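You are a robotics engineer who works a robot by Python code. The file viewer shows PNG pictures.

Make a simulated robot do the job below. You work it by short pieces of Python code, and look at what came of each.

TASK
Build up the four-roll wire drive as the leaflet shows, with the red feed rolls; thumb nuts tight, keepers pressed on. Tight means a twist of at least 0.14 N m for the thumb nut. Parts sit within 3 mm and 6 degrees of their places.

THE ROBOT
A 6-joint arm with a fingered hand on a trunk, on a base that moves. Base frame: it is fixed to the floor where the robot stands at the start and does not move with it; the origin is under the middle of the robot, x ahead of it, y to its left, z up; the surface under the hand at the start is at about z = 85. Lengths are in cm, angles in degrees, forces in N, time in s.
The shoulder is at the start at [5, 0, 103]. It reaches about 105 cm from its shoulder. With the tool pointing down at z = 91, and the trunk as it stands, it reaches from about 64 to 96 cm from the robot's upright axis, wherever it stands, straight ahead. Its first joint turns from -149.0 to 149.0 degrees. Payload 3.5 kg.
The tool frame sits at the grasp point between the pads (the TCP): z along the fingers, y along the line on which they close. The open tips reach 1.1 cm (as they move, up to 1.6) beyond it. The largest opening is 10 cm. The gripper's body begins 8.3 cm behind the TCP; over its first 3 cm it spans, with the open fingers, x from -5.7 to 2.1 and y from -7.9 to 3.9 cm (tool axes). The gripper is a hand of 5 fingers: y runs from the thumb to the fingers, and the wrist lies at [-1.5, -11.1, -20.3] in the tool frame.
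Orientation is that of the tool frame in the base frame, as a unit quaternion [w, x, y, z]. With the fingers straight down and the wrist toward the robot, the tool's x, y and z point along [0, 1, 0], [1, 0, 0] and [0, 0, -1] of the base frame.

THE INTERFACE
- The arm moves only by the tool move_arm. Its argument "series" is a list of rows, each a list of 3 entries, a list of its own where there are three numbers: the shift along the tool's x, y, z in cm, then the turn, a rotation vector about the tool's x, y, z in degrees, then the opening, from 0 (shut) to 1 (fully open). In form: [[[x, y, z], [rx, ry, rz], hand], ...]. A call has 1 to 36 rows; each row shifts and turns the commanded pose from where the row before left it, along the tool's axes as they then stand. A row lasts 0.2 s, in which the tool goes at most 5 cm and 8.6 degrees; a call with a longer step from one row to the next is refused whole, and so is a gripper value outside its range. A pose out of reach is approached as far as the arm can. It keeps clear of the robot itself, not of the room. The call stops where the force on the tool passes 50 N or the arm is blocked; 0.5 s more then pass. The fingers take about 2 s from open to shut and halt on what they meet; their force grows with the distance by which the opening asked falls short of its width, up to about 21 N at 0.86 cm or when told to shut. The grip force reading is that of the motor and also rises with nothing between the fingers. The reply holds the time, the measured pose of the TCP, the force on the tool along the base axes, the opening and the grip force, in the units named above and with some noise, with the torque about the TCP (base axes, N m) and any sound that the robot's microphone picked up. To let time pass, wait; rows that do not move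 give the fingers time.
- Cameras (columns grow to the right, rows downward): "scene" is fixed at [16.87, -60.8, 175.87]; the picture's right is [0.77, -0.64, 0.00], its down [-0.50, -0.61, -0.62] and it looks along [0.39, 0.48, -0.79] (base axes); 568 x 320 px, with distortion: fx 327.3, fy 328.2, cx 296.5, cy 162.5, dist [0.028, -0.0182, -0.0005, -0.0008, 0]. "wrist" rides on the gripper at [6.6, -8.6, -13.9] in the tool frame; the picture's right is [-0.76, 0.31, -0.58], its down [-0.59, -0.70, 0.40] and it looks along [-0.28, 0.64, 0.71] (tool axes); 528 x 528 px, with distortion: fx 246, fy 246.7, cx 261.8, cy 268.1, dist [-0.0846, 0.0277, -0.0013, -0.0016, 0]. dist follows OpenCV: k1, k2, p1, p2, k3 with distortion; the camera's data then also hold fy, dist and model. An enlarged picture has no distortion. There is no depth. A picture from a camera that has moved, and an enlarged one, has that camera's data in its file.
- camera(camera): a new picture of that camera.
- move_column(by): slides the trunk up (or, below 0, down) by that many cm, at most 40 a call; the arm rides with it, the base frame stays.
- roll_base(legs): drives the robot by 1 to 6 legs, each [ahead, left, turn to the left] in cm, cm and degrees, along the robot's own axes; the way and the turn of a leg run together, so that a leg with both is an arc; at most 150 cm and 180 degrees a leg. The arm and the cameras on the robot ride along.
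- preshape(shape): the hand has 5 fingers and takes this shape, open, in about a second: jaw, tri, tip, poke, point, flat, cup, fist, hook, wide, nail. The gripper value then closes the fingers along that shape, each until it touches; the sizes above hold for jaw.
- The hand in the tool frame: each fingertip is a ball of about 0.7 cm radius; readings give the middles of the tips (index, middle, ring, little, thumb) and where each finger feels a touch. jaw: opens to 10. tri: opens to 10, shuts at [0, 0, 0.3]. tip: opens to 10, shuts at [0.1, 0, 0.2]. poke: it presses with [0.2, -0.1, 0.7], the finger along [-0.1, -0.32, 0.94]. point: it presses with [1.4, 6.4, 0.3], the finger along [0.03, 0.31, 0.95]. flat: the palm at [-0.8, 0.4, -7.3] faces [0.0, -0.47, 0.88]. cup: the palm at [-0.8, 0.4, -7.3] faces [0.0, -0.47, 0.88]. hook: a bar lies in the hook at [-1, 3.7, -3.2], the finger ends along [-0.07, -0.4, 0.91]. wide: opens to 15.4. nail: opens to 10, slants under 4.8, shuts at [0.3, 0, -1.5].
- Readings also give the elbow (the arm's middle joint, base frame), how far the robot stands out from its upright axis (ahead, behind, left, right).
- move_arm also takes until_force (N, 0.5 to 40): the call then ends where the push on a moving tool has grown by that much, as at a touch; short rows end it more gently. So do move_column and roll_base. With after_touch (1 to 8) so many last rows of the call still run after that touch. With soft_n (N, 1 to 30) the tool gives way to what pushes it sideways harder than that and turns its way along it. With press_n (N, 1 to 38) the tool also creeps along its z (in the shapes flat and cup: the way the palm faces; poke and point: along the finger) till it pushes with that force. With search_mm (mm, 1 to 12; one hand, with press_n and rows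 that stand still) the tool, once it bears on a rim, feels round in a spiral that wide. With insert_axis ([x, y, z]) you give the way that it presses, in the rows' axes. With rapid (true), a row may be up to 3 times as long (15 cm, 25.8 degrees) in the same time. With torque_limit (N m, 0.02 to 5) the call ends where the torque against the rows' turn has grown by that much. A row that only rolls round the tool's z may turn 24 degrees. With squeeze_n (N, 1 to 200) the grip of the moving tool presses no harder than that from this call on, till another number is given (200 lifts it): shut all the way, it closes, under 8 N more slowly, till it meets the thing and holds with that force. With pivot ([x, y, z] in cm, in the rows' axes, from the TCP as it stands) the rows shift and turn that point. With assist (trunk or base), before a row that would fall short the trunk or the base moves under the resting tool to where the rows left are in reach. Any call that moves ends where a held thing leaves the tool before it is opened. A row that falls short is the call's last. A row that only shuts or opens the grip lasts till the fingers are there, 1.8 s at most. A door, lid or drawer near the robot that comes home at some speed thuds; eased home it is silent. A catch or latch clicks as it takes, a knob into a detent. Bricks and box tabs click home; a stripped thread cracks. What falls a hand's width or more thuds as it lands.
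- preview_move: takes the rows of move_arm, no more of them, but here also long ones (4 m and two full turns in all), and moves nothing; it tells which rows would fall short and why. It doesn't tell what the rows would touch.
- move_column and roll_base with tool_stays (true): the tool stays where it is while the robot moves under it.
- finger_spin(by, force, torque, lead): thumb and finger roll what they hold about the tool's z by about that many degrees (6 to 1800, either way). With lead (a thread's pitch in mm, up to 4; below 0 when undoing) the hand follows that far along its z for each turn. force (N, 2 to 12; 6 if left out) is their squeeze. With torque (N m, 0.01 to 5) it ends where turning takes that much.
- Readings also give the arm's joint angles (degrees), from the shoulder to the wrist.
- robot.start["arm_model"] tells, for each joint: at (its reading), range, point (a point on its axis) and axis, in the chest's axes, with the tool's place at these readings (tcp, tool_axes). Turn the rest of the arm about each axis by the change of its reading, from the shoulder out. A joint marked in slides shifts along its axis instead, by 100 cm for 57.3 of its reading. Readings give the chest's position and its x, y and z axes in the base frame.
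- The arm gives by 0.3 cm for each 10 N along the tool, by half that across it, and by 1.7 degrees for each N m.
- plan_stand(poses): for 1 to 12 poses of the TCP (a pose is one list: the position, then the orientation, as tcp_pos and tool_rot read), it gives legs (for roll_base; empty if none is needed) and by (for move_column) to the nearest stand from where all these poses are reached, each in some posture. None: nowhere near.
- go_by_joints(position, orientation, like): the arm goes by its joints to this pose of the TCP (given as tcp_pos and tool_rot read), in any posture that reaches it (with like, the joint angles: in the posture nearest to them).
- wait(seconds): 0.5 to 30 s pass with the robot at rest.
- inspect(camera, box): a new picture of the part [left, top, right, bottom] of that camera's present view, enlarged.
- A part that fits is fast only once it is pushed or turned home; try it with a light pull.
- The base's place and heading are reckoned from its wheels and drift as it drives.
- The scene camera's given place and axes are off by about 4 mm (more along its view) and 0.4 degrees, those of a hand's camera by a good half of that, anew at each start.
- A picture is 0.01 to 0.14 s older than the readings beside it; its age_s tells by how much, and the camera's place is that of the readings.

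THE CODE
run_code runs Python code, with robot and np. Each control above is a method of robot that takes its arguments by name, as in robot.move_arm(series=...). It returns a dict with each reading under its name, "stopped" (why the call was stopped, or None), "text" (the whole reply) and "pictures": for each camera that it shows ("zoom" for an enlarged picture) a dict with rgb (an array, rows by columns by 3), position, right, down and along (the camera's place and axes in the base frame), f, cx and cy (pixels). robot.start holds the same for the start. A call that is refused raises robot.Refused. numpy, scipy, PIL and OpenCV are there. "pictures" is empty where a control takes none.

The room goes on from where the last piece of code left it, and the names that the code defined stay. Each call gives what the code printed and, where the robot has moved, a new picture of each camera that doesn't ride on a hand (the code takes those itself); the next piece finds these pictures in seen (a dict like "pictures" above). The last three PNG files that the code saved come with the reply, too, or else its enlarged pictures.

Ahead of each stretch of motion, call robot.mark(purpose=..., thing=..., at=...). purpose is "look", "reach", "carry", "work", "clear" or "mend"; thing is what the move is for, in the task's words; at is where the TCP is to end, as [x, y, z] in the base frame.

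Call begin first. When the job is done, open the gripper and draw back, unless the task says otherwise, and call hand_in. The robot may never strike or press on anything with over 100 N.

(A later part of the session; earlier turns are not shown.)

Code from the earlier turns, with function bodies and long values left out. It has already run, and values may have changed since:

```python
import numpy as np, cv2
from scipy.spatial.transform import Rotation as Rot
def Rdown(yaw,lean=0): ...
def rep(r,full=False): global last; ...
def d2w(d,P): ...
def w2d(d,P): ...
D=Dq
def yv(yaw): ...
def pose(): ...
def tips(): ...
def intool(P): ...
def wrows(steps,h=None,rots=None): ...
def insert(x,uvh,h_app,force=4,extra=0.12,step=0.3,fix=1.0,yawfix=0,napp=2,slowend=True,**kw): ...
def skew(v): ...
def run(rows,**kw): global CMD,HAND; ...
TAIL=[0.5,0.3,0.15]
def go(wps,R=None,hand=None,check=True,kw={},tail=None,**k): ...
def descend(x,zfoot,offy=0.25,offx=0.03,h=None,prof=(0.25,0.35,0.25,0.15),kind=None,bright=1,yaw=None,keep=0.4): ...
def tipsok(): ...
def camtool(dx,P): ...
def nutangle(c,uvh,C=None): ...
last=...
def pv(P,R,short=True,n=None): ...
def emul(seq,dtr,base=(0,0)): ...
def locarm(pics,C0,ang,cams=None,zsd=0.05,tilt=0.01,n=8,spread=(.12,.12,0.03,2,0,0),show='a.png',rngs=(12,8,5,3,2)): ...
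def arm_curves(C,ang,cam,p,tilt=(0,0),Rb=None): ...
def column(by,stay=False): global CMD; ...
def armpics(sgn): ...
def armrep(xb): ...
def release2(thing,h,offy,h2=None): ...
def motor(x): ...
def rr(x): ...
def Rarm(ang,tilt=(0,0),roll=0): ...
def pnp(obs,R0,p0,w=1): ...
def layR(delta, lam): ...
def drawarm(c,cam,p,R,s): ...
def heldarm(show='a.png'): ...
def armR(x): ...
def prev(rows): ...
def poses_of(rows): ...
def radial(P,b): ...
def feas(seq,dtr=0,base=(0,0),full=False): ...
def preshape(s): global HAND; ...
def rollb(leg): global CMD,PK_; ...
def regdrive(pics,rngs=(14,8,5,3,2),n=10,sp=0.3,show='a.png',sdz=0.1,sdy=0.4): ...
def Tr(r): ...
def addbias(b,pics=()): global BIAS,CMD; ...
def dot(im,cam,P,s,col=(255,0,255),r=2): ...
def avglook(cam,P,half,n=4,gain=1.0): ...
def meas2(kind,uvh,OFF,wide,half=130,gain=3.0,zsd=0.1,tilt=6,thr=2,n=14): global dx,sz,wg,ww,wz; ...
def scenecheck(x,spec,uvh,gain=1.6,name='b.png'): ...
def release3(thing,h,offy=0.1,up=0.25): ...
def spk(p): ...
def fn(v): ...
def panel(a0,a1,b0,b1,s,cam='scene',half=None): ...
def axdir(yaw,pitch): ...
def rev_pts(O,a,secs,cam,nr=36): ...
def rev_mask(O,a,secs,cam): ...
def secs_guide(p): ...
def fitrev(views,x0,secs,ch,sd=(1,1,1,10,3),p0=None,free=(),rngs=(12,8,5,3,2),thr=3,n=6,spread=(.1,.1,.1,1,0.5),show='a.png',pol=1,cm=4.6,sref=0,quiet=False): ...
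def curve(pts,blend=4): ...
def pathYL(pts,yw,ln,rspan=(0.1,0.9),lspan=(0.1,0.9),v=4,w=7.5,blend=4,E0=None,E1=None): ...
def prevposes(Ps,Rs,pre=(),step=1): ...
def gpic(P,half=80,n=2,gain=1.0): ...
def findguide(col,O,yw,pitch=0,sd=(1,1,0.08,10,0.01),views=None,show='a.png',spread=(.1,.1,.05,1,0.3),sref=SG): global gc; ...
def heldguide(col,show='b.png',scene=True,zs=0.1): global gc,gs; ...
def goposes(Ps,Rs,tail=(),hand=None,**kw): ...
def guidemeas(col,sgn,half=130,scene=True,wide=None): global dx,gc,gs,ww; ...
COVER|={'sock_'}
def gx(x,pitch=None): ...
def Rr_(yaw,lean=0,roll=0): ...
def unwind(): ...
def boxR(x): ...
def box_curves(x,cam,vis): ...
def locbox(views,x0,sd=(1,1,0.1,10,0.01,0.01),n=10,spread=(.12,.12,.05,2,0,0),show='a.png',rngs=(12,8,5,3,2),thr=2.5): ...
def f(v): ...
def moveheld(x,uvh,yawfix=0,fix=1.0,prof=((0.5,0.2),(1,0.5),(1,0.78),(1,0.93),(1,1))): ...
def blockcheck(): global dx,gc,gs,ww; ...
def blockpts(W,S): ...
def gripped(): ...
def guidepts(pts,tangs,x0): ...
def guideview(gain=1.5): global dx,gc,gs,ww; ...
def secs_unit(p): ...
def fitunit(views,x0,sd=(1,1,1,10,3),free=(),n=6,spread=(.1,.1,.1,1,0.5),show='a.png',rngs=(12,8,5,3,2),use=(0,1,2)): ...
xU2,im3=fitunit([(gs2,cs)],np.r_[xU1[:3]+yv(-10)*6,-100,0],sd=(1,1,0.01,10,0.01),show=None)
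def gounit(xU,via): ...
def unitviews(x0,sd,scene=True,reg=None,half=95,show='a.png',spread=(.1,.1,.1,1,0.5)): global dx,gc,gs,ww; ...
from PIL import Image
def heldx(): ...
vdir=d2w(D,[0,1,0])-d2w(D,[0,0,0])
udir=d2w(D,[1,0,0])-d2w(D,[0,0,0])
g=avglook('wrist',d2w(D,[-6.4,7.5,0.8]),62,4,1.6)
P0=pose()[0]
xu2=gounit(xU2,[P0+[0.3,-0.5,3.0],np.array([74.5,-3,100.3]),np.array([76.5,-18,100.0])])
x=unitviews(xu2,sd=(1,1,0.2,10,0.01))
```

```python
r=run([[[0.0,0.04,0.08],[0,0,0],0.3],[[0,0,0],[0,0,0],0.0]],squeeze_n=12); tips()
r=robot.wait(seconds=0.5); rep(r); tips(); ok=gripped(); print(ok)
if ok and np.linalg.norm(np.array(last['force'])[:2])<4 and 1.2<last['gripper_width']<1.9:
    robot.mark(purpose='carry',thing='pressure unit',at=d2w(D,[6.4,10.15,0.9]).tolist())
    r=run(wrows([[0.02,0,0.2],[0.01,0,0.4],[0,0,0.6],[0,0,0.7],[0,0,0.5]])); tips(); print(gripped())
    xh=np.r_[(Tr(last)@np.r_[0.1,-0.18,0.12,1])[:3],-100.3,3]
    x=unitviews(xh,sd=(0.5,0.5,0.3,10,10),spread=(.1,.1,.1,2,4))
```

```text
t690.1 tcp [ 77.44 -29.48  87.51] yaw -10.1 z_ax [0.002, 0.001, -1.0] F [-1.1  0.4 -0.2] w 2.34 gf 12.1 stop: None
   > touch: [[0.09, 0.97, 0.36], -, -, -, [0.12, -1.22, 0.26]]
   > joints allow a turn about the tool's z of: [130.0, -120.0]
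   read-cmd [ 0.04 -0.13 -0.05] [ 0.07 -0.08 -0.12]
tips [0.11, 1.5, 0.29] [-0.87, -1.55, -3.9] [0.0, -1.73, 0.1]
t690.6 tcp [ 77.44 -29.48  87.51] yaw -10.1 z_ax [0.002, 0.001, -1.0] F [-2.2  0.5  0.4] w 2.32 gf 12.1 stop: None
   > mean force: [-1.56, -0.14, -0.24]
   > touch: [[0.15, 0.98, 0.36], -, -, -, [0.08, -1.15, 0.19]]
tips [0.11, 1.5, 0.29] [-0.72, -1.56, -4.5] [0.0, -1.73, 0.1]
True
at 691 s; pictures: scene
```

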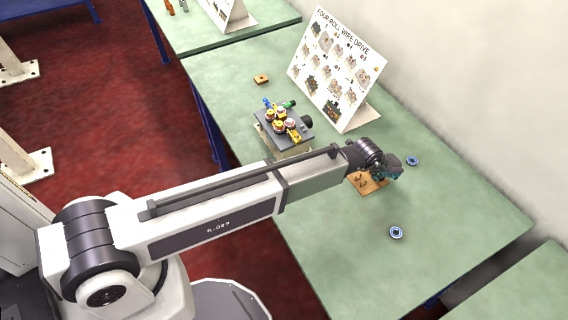

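```python
x=unitviews(x,sd=(1,1,0.2,10,2))
g=avglook('wrist',x[:3],45,4,1.9); Image.fromarray(g['rgb']).resize((900,900),Image.LANCZOS).save('b.png'); print(last['text'])
```

```text
[  77.43  -29.44   87.48 -102.67    6.64] {} 130 129 med 0.28 sd [0.01 0.   0.01 0.31 0.47]
s=5.3 in tool [ 0.2  -0.19  0.03]
t: 690.6
tcp_pos: [77.44, -29.48, 87.51]
tool_rot: [0.0, 0.767, 0.642, 0.001]
force: [-2.2, 0.5, 0.4]
mean force: [-1.56, -0.14, -0.24]
ft_torque: [-0.01, -0.01, 0.01]
gripper_width: 2.32
gripper_force: 12.1
shape: tip
fingertips: [[0.11, 1.5, 0.29], [-0.72, -1.56, -4.5], [-2.24, -1.95, -5.23], [-3.17, -1.85, -6.04], [0.0, -1.73, 0.1]]
touch: [[0.15, 0.98, 0.36], -, -, -, [0.08, -1.15, 0.19]]
joint angles: [8.5, 77.8, 0.0, 8.9, -1.2, -40.9, 2.2]
elbow: [56.35, -27.8, 109.92]
trunk travel left (down, up): [-70.7, 0.3]
robot x, y, heading: [-0.3, -19.85, 0.3]
stands out: [81.7, 35.0, 31.0, 31.0]
chest position: [-0.21, -19.86, 121.17]
chest axes: [[1.0, -0.0006, 0.0006], [0.0006, 1.0, -0.0004], [-0.0006, 0.0004, 1.0]]
at 691 s; pictures: a.png, b.png
```

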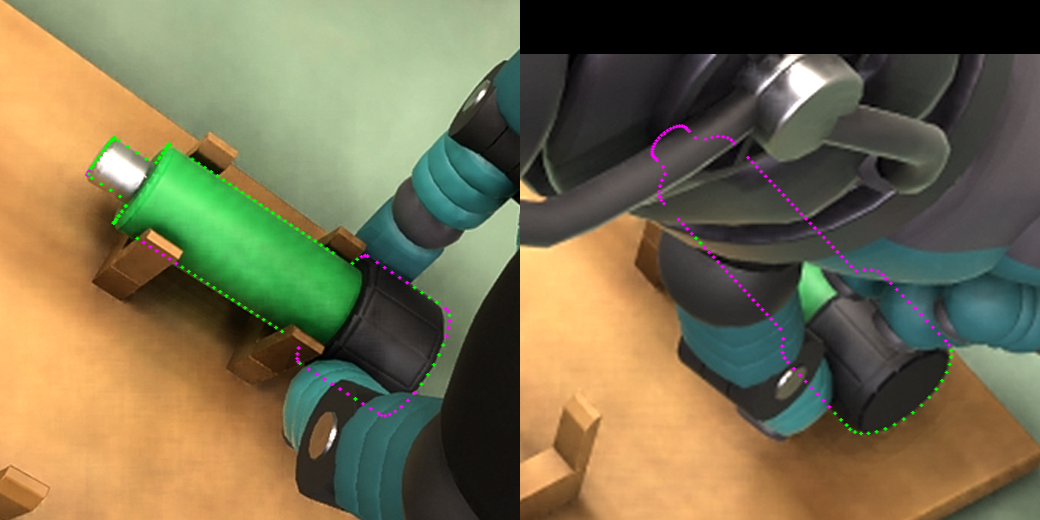

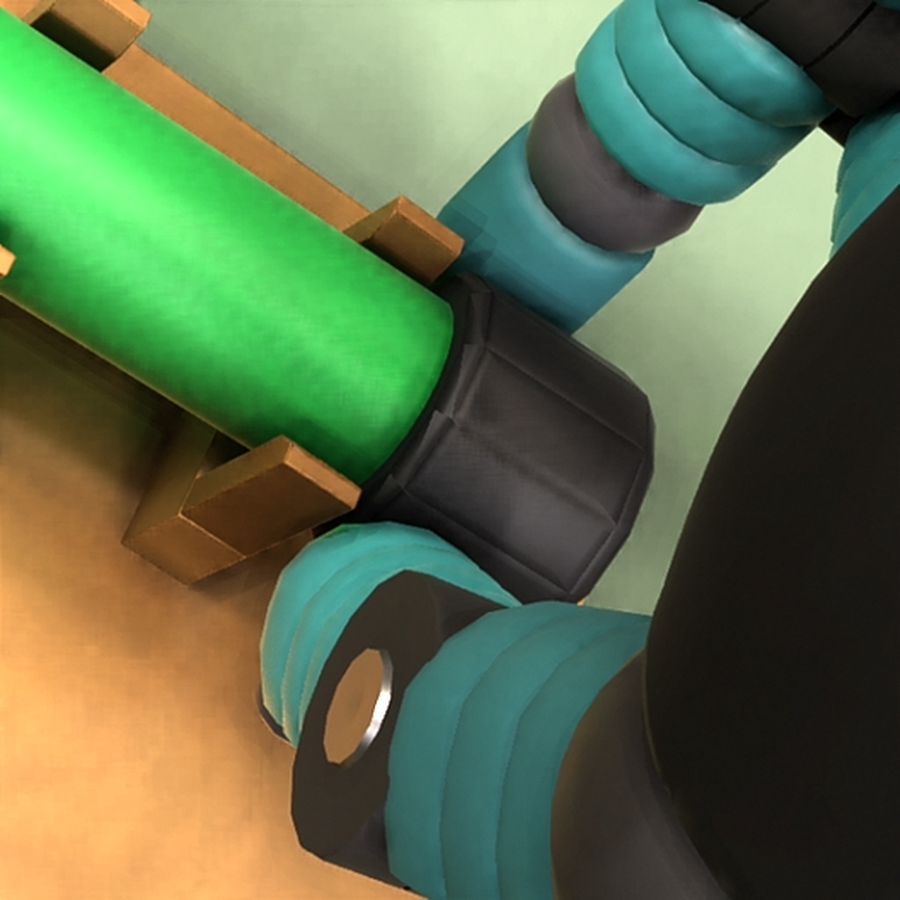

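```python
robot.mark(purpose='carry',thing='pressure unit',at=d2w(D,[6.4,10.15,0.9]).tolist())
r=run(wrows([[-0.03,0,0.2],[-0.02,0,0.4],[0,0,0.6],[0,0,0.7],[0,0,0.5]])); tips(); print(gripped())
xh=np.r_[(Tr(last)@np.r_[0.12,-0.12,0.22,1])[:3],-100.3,2]
x=unitviews(xh,sd=(0.1,0.1,0.05,5,5),spread=(.1,.1,.1,2,4))
```

```text
t692.0 tcp [ 77.47 -29.51  89.93] yaw -10.1 z_ax [0.002, 0.001, -1.0] F [ 0.4  0.  -0.4] w 2.36 gf 11.7 stop: None
   > touch: [[0.12, 1.12, 0.34], -, -, -, [0.02, -1.15, 0.2]]
   > joints allow a turn about the tool's z of: [130.0, -120.0]
   read-cmd [ 0.12 -0.16 -0.03] [ 0.07 -0.08 -0.12]
tips [0.11, 1.5, 0.29] [-0.75, -1.39, -4.9] [0.04, -1.61, 0.17]
True
[  77.55  -29.47   89.83 -100.22    4.31] {} 111 111 med 0.11 sd [0.01 0.   0.01 0.27 0.42]
s=5.3 in tool [ 0.22 -0.1   0.1 ]
at 692 s; pictures: scene, a.png
```

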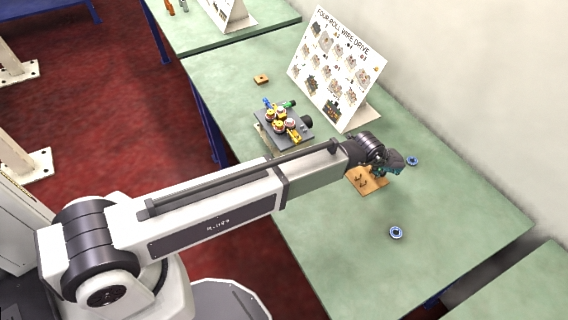

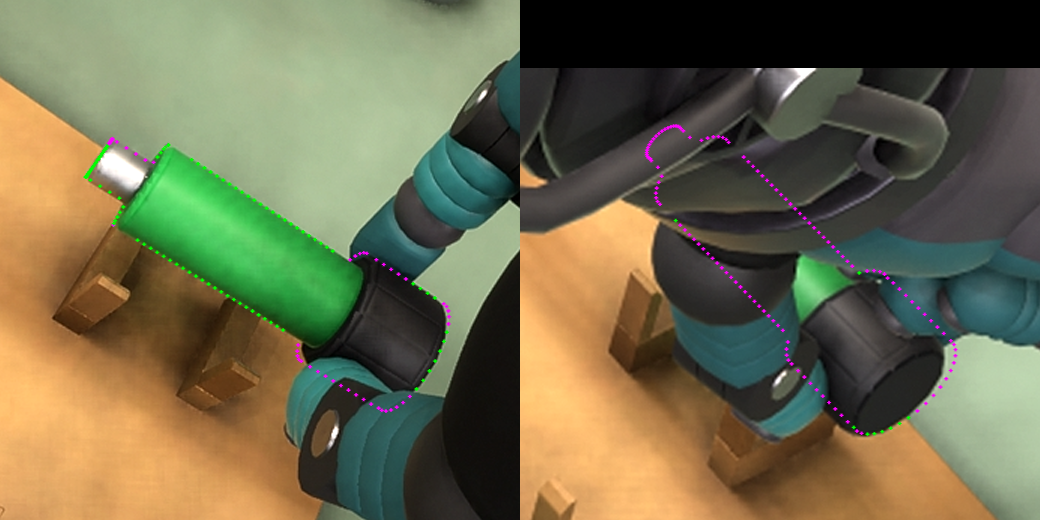

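```python
COVER.add('unitL')
pin=intool(x); Rt=Tr(last)[:3,:3]; ain=Rt.T@axdir(x[3],x[4]); print(pin,ain)
R1=Rdown(80)@Rot.from_euler('y',0,degrees=True).as_matrix()
R1=Rot.from_rotvec(-np.radians(3.5)*np.cross(yv(-10),[0,0,1])).as_matrix()@R1
tg=d2w(D,[6.4,10.4,2.9])-R1@pin
P0=pose()[0]
wps=[P0+[-0.2,0.8,5.5],np.array([74.5,-18,99.8]),tg+[1.0,-3.0,3.0],tg+[0,0,1.5],tg]
robot.mark(purpose='carry',thing='pressure unit',at=d2w(D,[6.4,10.15,0.9]).tolist())
go(wps,R1,blend=4,rspan=(0.12,0.85),tail=TAIL); tips(); print(gripped())
x=unitviews(heldx(),sd=(0.15,0.15,0.15,5,5),spread=(.1,.1,.1,2,3),scene=False,reg=[6.4,6,0.8]); print(w2d(D,x[:3]), w2d(D,x[:3]-axdir(x[3],x[4])*5.3))
gs=avglook('scene',d2w(D,[6.4,7.5,2]),26,3); Image.fromarray(gs['rgb']).resize((800,800),Image.LANCZOS).save('b.png')
```

```text
[ 0.22 -0.1   0.1 ] [-1.   -0.   -0.08]
t697.0 tcp [70.37 -2.55 96.91] yaw 80.0 z_ax [-0.058, 0.005, -0.998] F [-0.5  0.5 -1.4] w 2.34 gf 11.8 stop: None
   > touch: [[0.1, 1.12, 0.37], -, -, -, [0.05, -1.11, 0.18]]
   > joints allow a turn about the tool's z of: [190.0, -60.0]
   read-cmd [-0.1  -0.04 -0.1 ] [-0.32 -0.14  0.03]
tips [0.11, 1.5, 0.29] [-0.75, -1.39, -4.9] [0.1, -1.65, 0.2]
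True
reg [ 0.02 -0.05  0.03  0.01  0.    0.  ] 36 36 med 0.24
[70.3  -2.61 96.62 -8.3  -4.32] {} 104 101 med 0.27 sd [0.01 0.01 0.01 0.34 0.51]
s=5.3 in tool [0.21 0.09 0.3 ]
[ 6.26 10.31  2.61] [6.42 5.02 3.01]
at 697 s; pictures: scene, c.png, a.png, b.png
```

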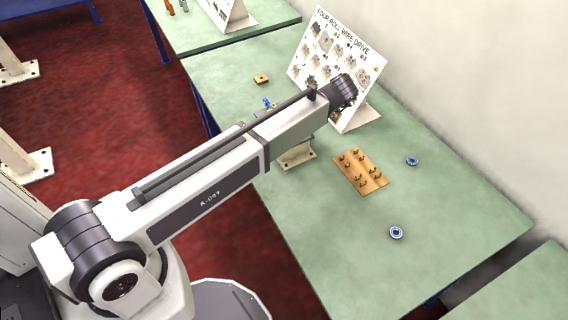

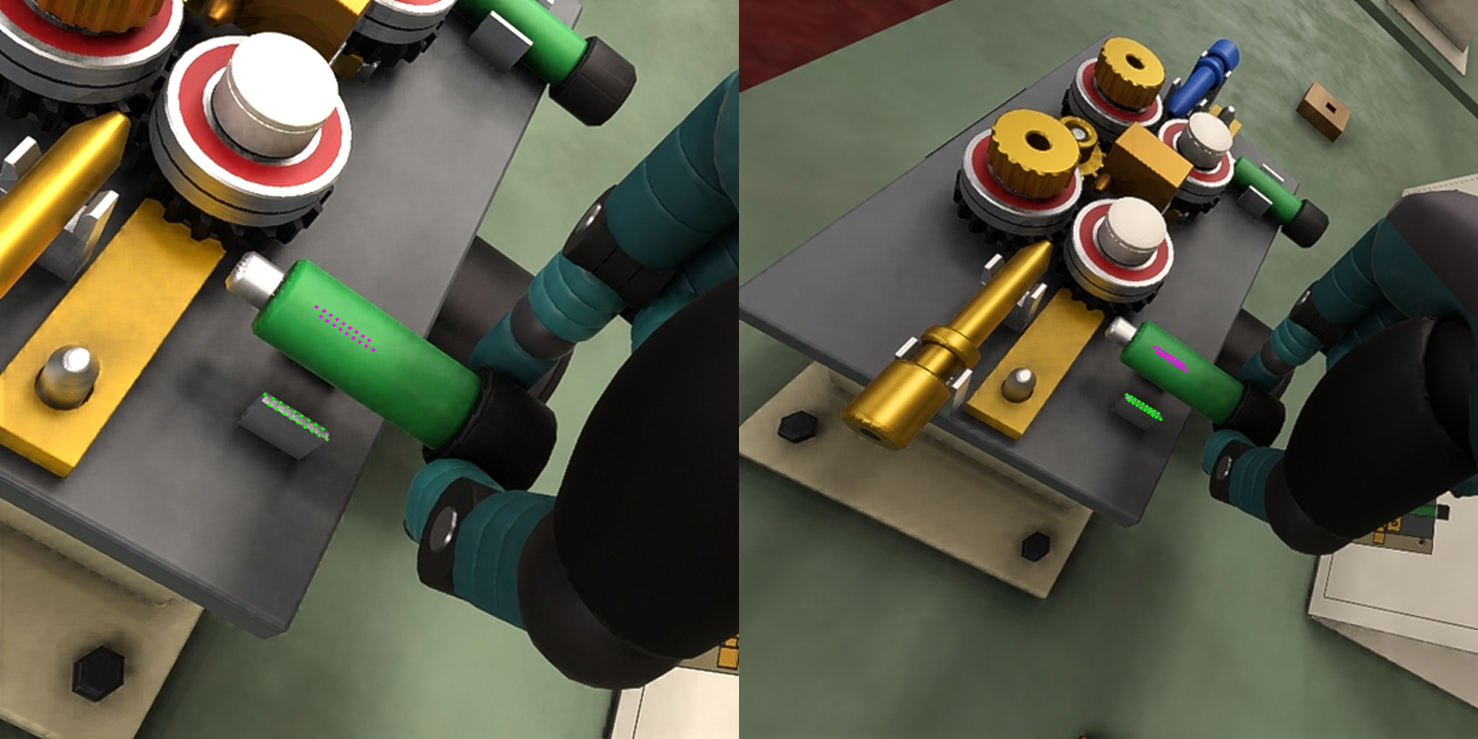

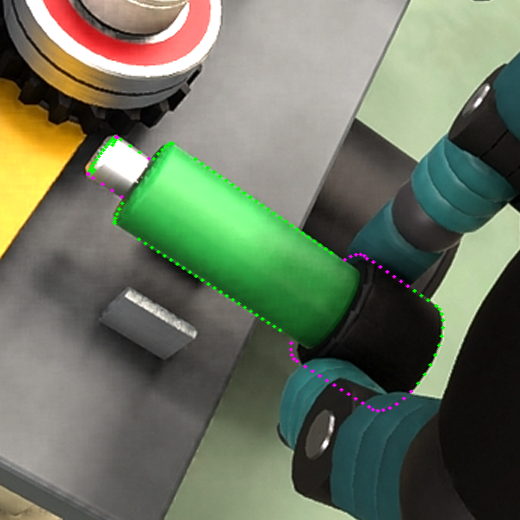

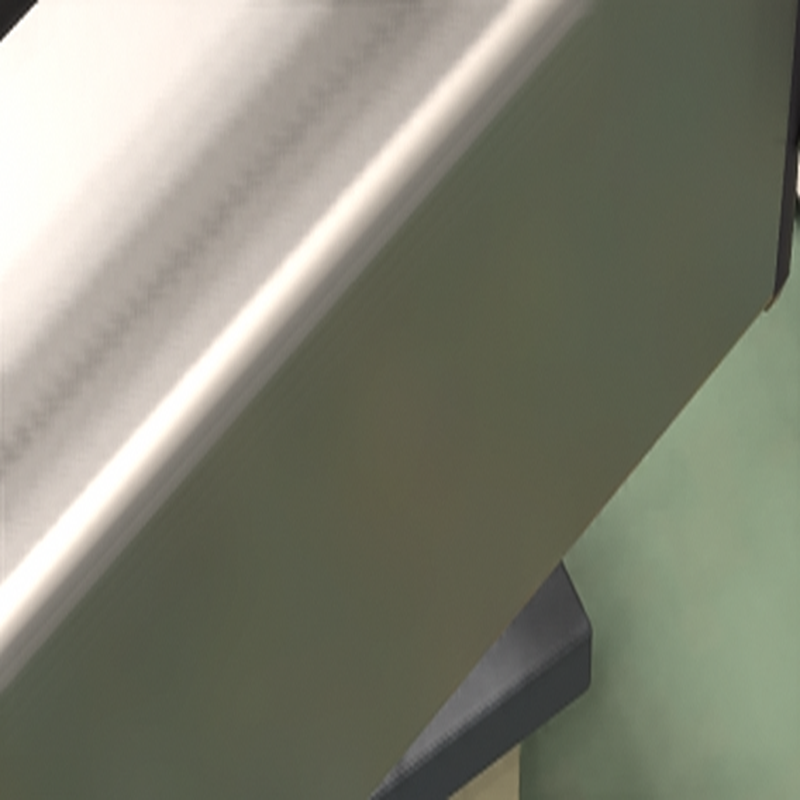

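```python
xq=np.r_[d2w(D,[6.33,10.33,2.68]),-9.3,-1.7]
pin=intool(xq); ain=Tr(last)[:3,:3].T@axdir(xq[3],xq[4])
r=insert(gx(xq),[6.4,10.22,0.8],2.45,force=2.5,yawfix=-0.6,extra=0.03)
x=unitviews(heldx(),sd=(0.1,0.1,0.1,5,3),spread=(.1,.1,.1,2,3),scene=False,reg=[6.4,6,0.8]); print(w2d(D,x[:3]), w2d(D,x[:3]-axdir(x[3],x[4])*5.3))
g=avglook('wrist',d2w(D,[6.4,7.5,0.8]),62,4,1.6); Image.fromarray(g['rgb']).resize((1000,1000),Image.LANCZOS).save('b.png')
```

```text
t699.5 tcp [70.43 -2.55 95.07] yaw 79.6 z_ax [-0.028, 0.005, -1.0] F [-0.8 -0.2  0. ] w 2.34 gf 12.1 stop: None
   > touch: [[0.08, 1.03, 0.34], -, -, -, [0.09, -1.11, 0.23]]
   > joints allow a turn about the tool's z of: [200.0, -70.0]
   read-cmd [ 0.1   0.01 -0.02] [-0.07 -0.17  0.16]
tips [0.11, 1.5, 0.29] [-0.75, -1.39, -4.9] [0.1, -1.65, 0.2]
foot now about h=0.84 (seat 0.80)
reg [-0.03 -0.05 -0.04  0.01 -0.02 -0.  ] 72 72 med 0.25
[ 70.36  -2.65  94.89 -10.82   2.86] {} 96 94 med 0.33 sd [0.01 0.01 0.02 0.26 0.39]
s=5.3 in tool [0.22 0.05 0.18]
[ 6.3  10.37  0.88] [6.22 5.08 0.61]
at 699 s; pictures: scene, c.png, a.png, b.png
```

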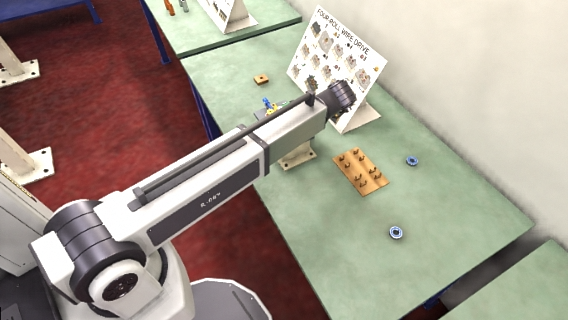

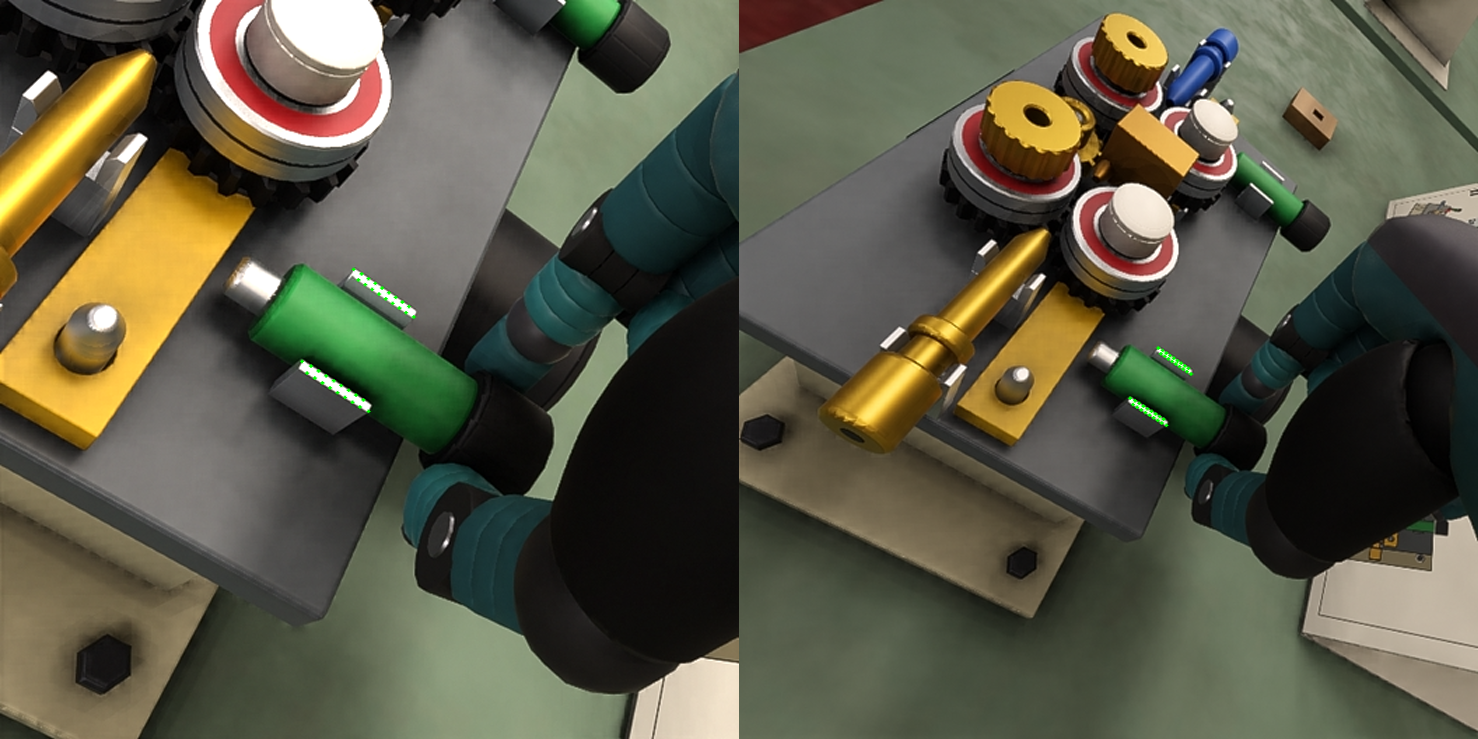

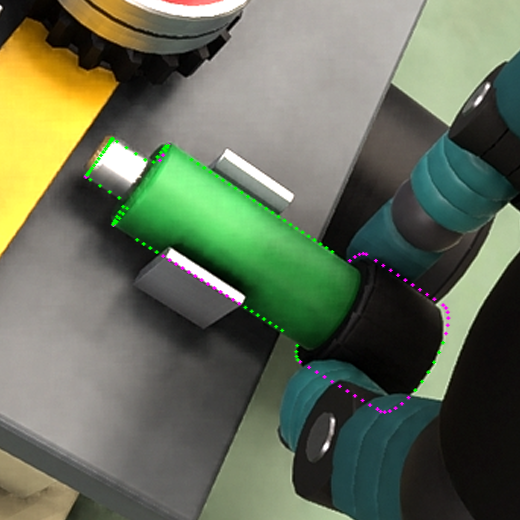

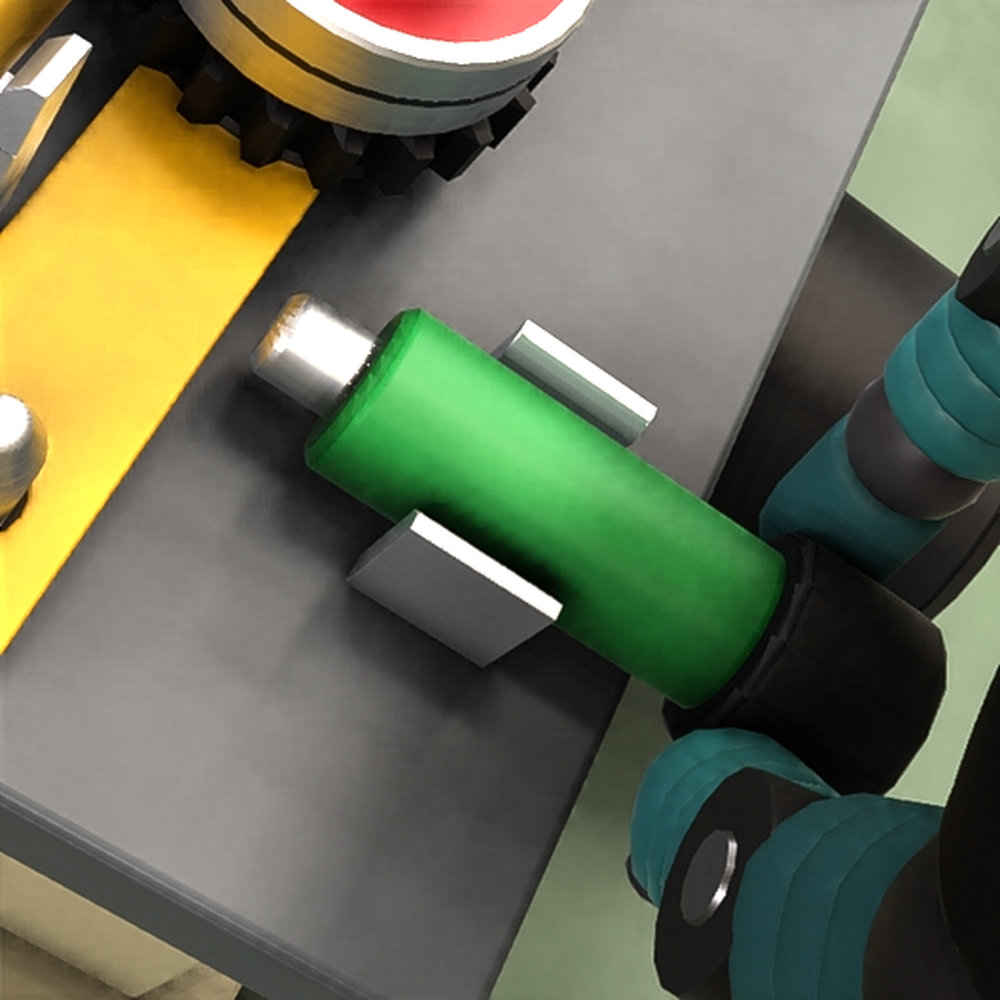

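```python
r=run(wrows([-vdir*0.16+udir*0.02+[0,0,-0.02],-vdir*0.14+udir*0.02+[0,0,-0.05]]),until_force=2); tips()
x=unitviews(heldx(),sd=(0.1,0.1,0.1,5,3),spread=(.1,.1,.1,2,3),scene=False,reg=[6.4,6,0.8]); print(w2d(D,x[:3]), w2d(D,x[:3]-axdir(x[3],x[4])*5.3))
g=avglook('wrist',d2w(D,[6.4,7.5,0.8]),62,4,1.6); Image.fromarray(g['rgb']).resize((1000,1000),Image.LANCZOS).save('b.png')
```

```text
t700.2 tcp [70.1  -2.54 94.96] yaw 79.6 z_ax [-0.026, 0.004, -1.0] F [-0.1  0.4 -0.9] w 2.48 gf 12.5 stop: None
   > touch: [[0.1, 1.22, 0.34], -, -, -, [0.02, -1.15, 0.23]]
   > joints allow a turn about the tool's z of: [200.0, -70.0]
   read-cmd [ 0.07  0.01 -0.06] [-0.08 -0.28  0.15]
tips [0.11, 1.5, 0.29] [-0.75, -1.39, -4.9] [0.1, -1.65, 0.2]
reg [ 0.03 -0.06 -0.12  0.01  0.    0.01] 72 72 med 0.22
[ 70.06  -2.7   94.86 -11.39   1.89] {} 98 97 med 0.33 sd [0.01 0.01 0.02 0.3  0.45]
s=5.3 in tool [ 0.18 -0.01  0.11]
[ 6.4  10.09  0.84] [6.27 4.79 0.67]
at 700 s; pictures: scene, c.png, a.png, b.png
```

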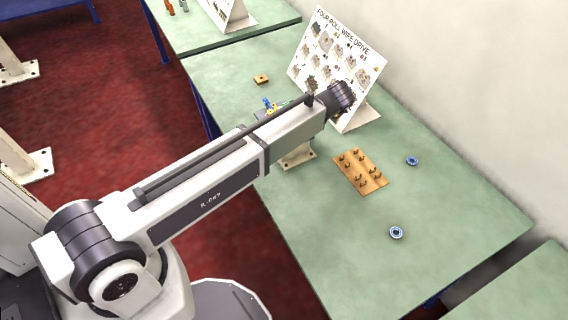

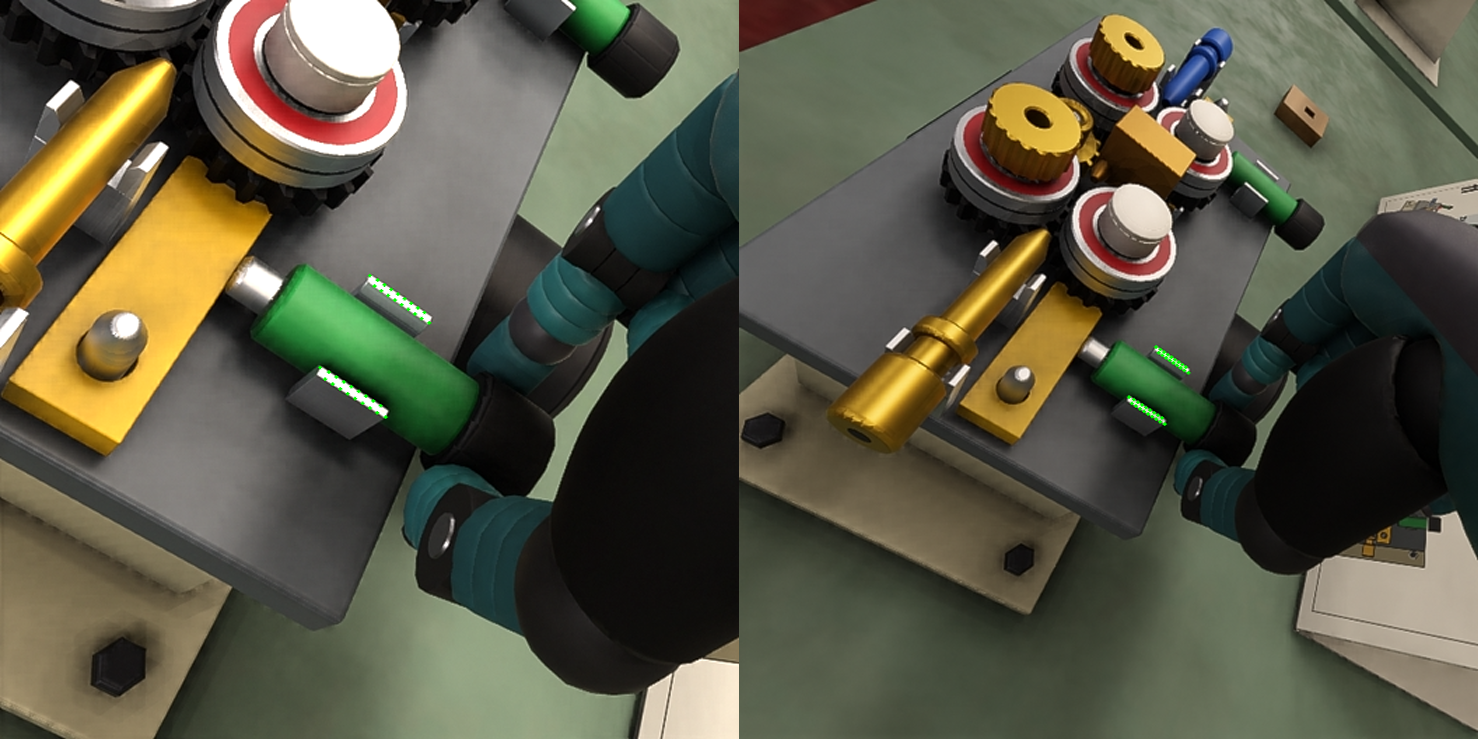

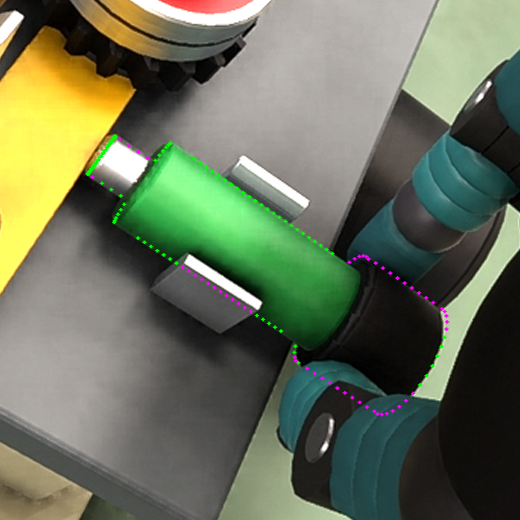

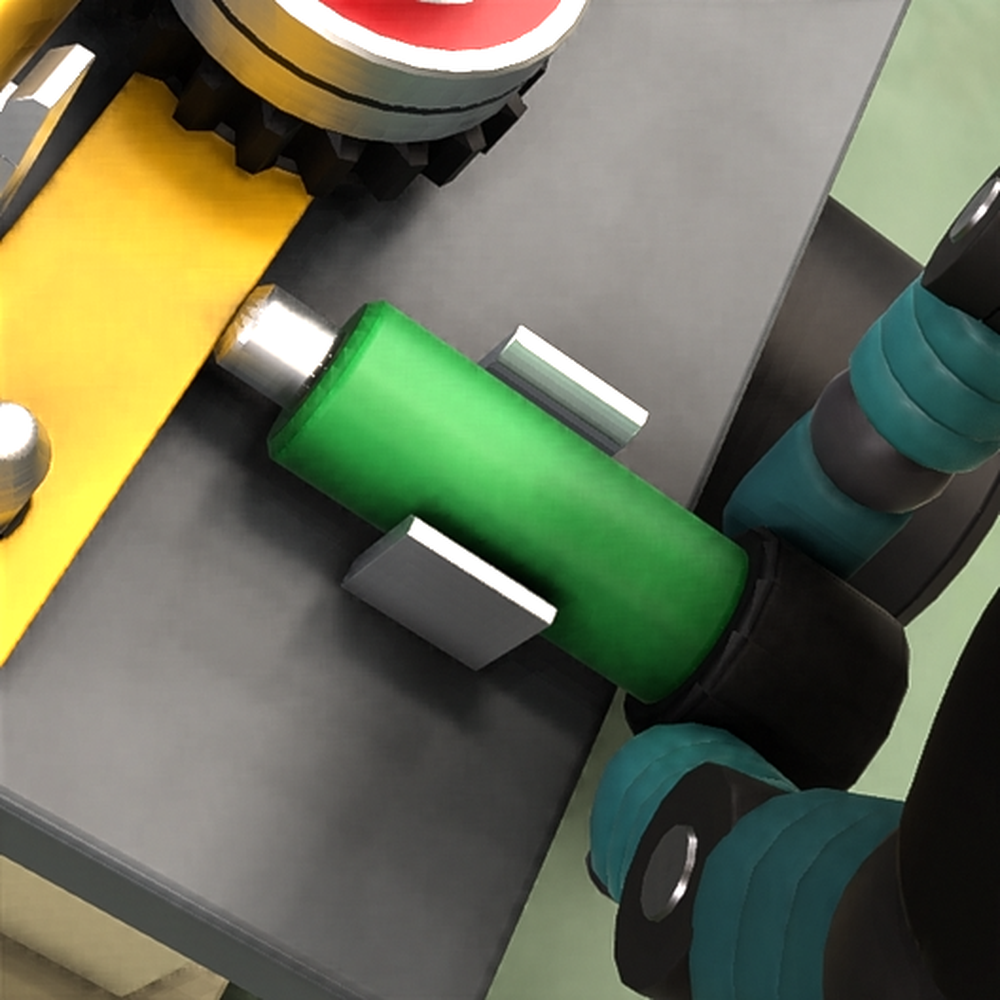

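```python
robot.mark(purpose='clear',thing='pressure unit',at=(pose()[0]+[0,0,5]).tolist())
r=run([[[0,0,0.05],[0,0,0],0.0],[[0,0,0],[0,0,0],0.36]]+wrows([[0,0,0.3]+vdir*0.08,[0,0,0.9]+vdir*0.1,[0,0,1.3]+vdir*0.1],h=0.37)); tips()
x=unitviews(np.r_[d2w(D,[6.4,10.1,0.8]),-10,0],sd=(0.3,0.3,0.05,5,0.5),spread=(.1,.1,.05,2,0.3),scene=False,reg=[6.4,6,0.8]); print(w2d(D,x[:3]), w2d(D,x[:3]-axdir(x[3],x[4])*5.3))
g=avglook('wrist',d2w(D,[3,3.5,1.5]),125,4,1.5); Image.fromarray(g['rgb']).resize((1300,1300),Image.LANCZOS).save('b.png')
```

```text
t702.4 tcp [70.26 -2.66 97.53] yaw 79.6 z_ax [-0.026, 0.004, -1.0] F [ 1.1  0.4 -0.1] w 3.34 gf 0.1 stop: None
   > joints allow a turn about the tool's z of: [190.0, -60.0]
   read-cmd [-0.05 -0.06  0.06] [-0.08 -0.28  0.15]
tips [0.1, 2.6, 0.42] [-0.89, -1.2, -3.33] [0.02, -2.54, 0.24]
reg [-0.07 -0.01 -0.05  0.01 -0.04 -0.01] 72 72 med 0.26
[ 70.04  -2.69  94.84 -11.1    0.24] {} 97 94 med 0.26 sd [0.01 0.01 0.02 0.21 0.36]
s=5.3 in tool [0.32 0.09 2.7 ]
[ 6.39 10.06  0.83] [6.29 4.76 0.8 ]
at 702 s; pictures: scene, c.png, a.png, b.png
```

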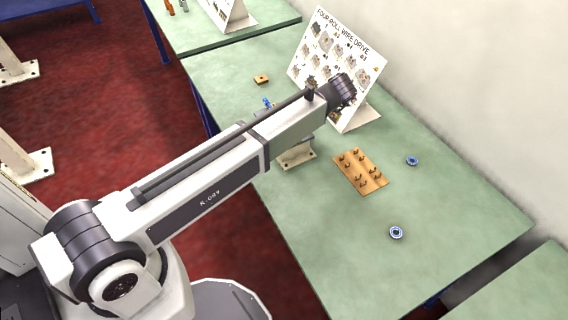

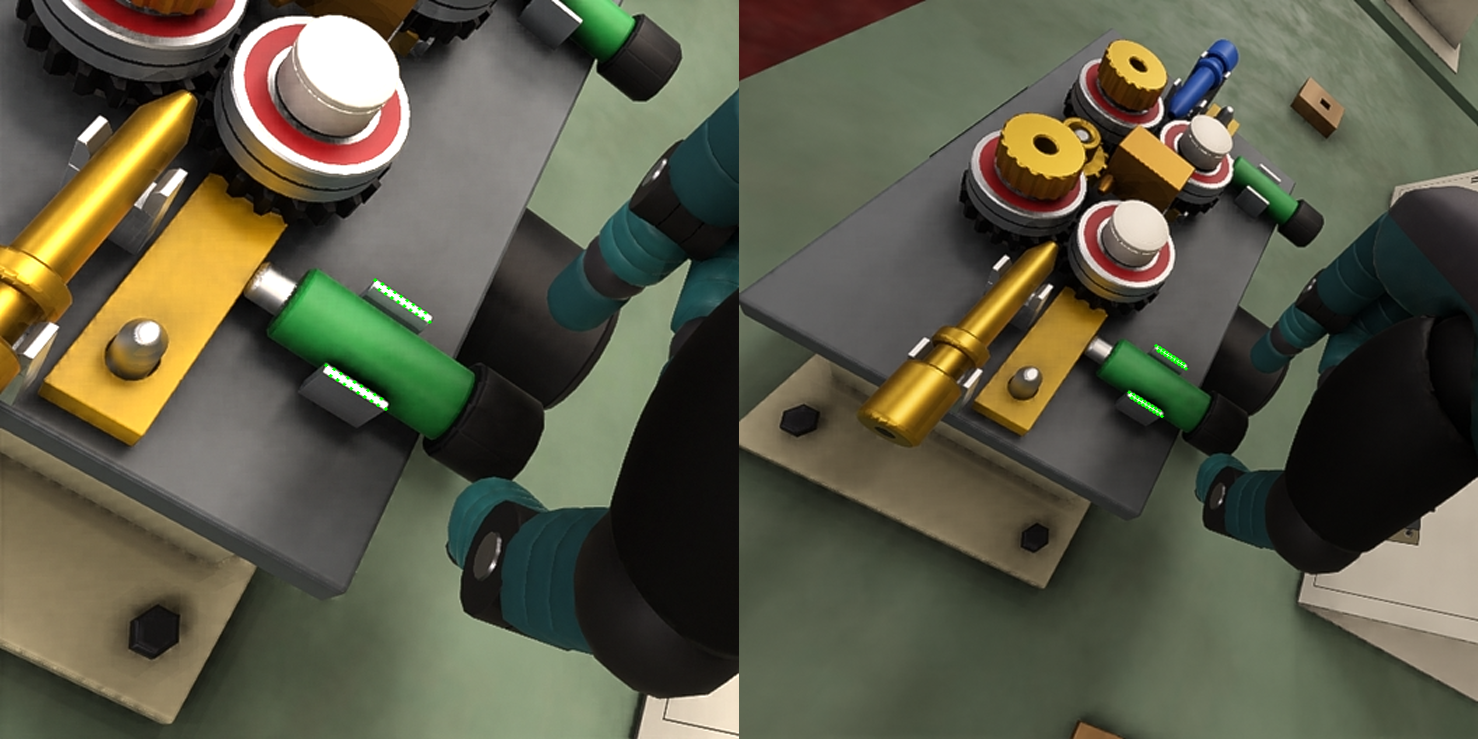

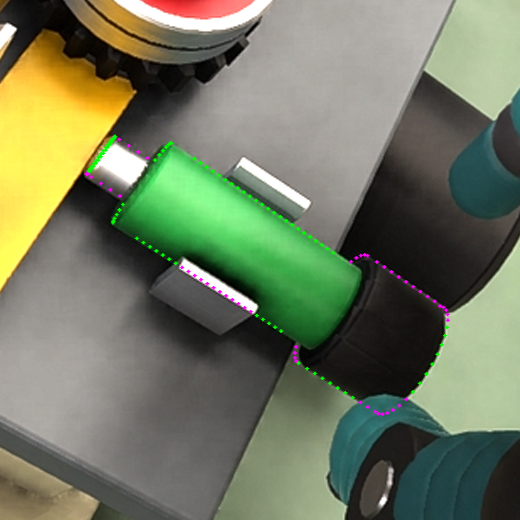

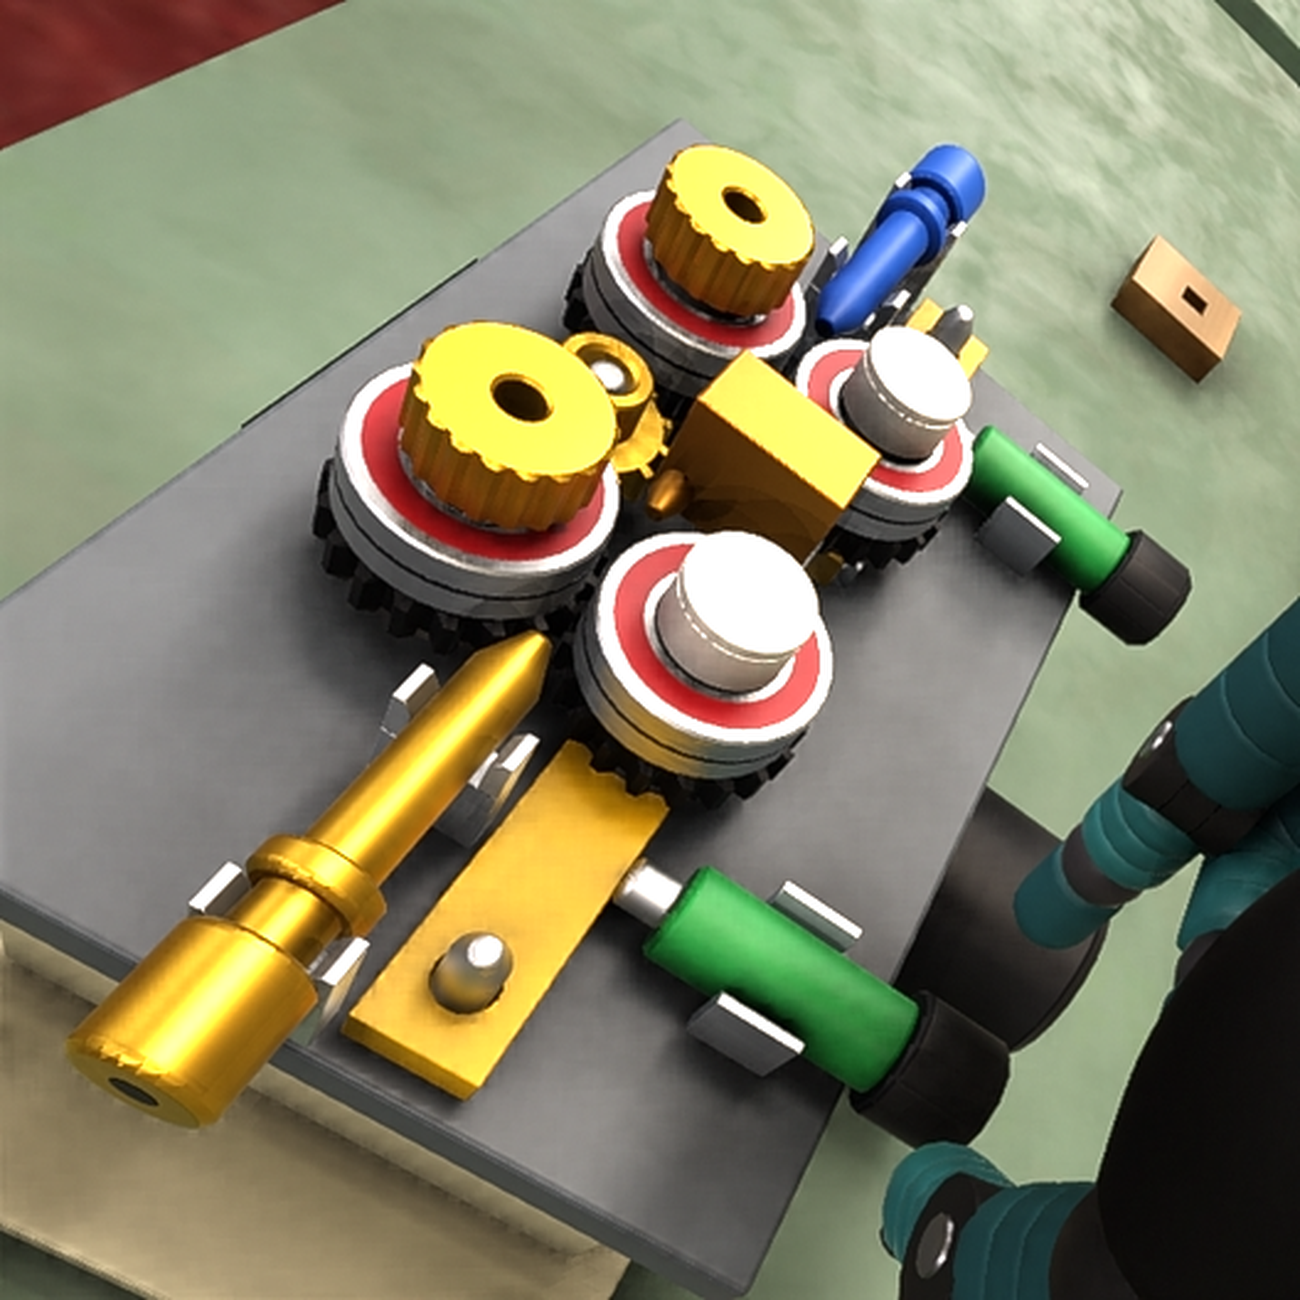

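```python
COVER.add('unitR')
P0=pose()[0]; tg=np.array([72,-26,106.])
robot.mark(purpose='clear',thing='four-roll wire drive',at=tg.tolist())
go([P0+[0.4,-0.8,3.0],np.array([71.5,-12,102.5]),tg],Rdown(25),hand=1.0,blend=4,rspan=(0.12,0.9),hspan=(0.35,0.95))
gs=avglook('scene',d2w(D,[0,3.5,1.5]),36,5); Image.fromarray(gs['rgb']).resize((1100,1100),Image.LANCZOS).save('a.png')
z=robot.inspect(camera='scene',box=[280,0,392,135])['pictures']['zoom']; im=Image.fromarray(z['rgb']); print(im.size); im.resize((im.size[0]*2,im.size[1]*2),Image.LANCZOS).save('b.png')
c=robot.camera(camera='wrist')['pictures']['wrist']; Image.fromarray(c['rgb']).resize((1056,1056)).save('c.png')
```

```text
t705.3 tcp [ 71.95 -25.58 105.95] yaw 25.1 z_ax [0.001, -0.003, -1.0] F [0.  0.9 0.5] w 9.28 gf 0.0 stop: None
   > joints allow a turn about the tool's z of: [150.0, -40.0]
   read-cmd [ 0.09  0.23 -0.05] [-0.16 -0.04  0.07]
(568, 319)
at 705 s; pictures: scene, a.png, b.png, c.png
```

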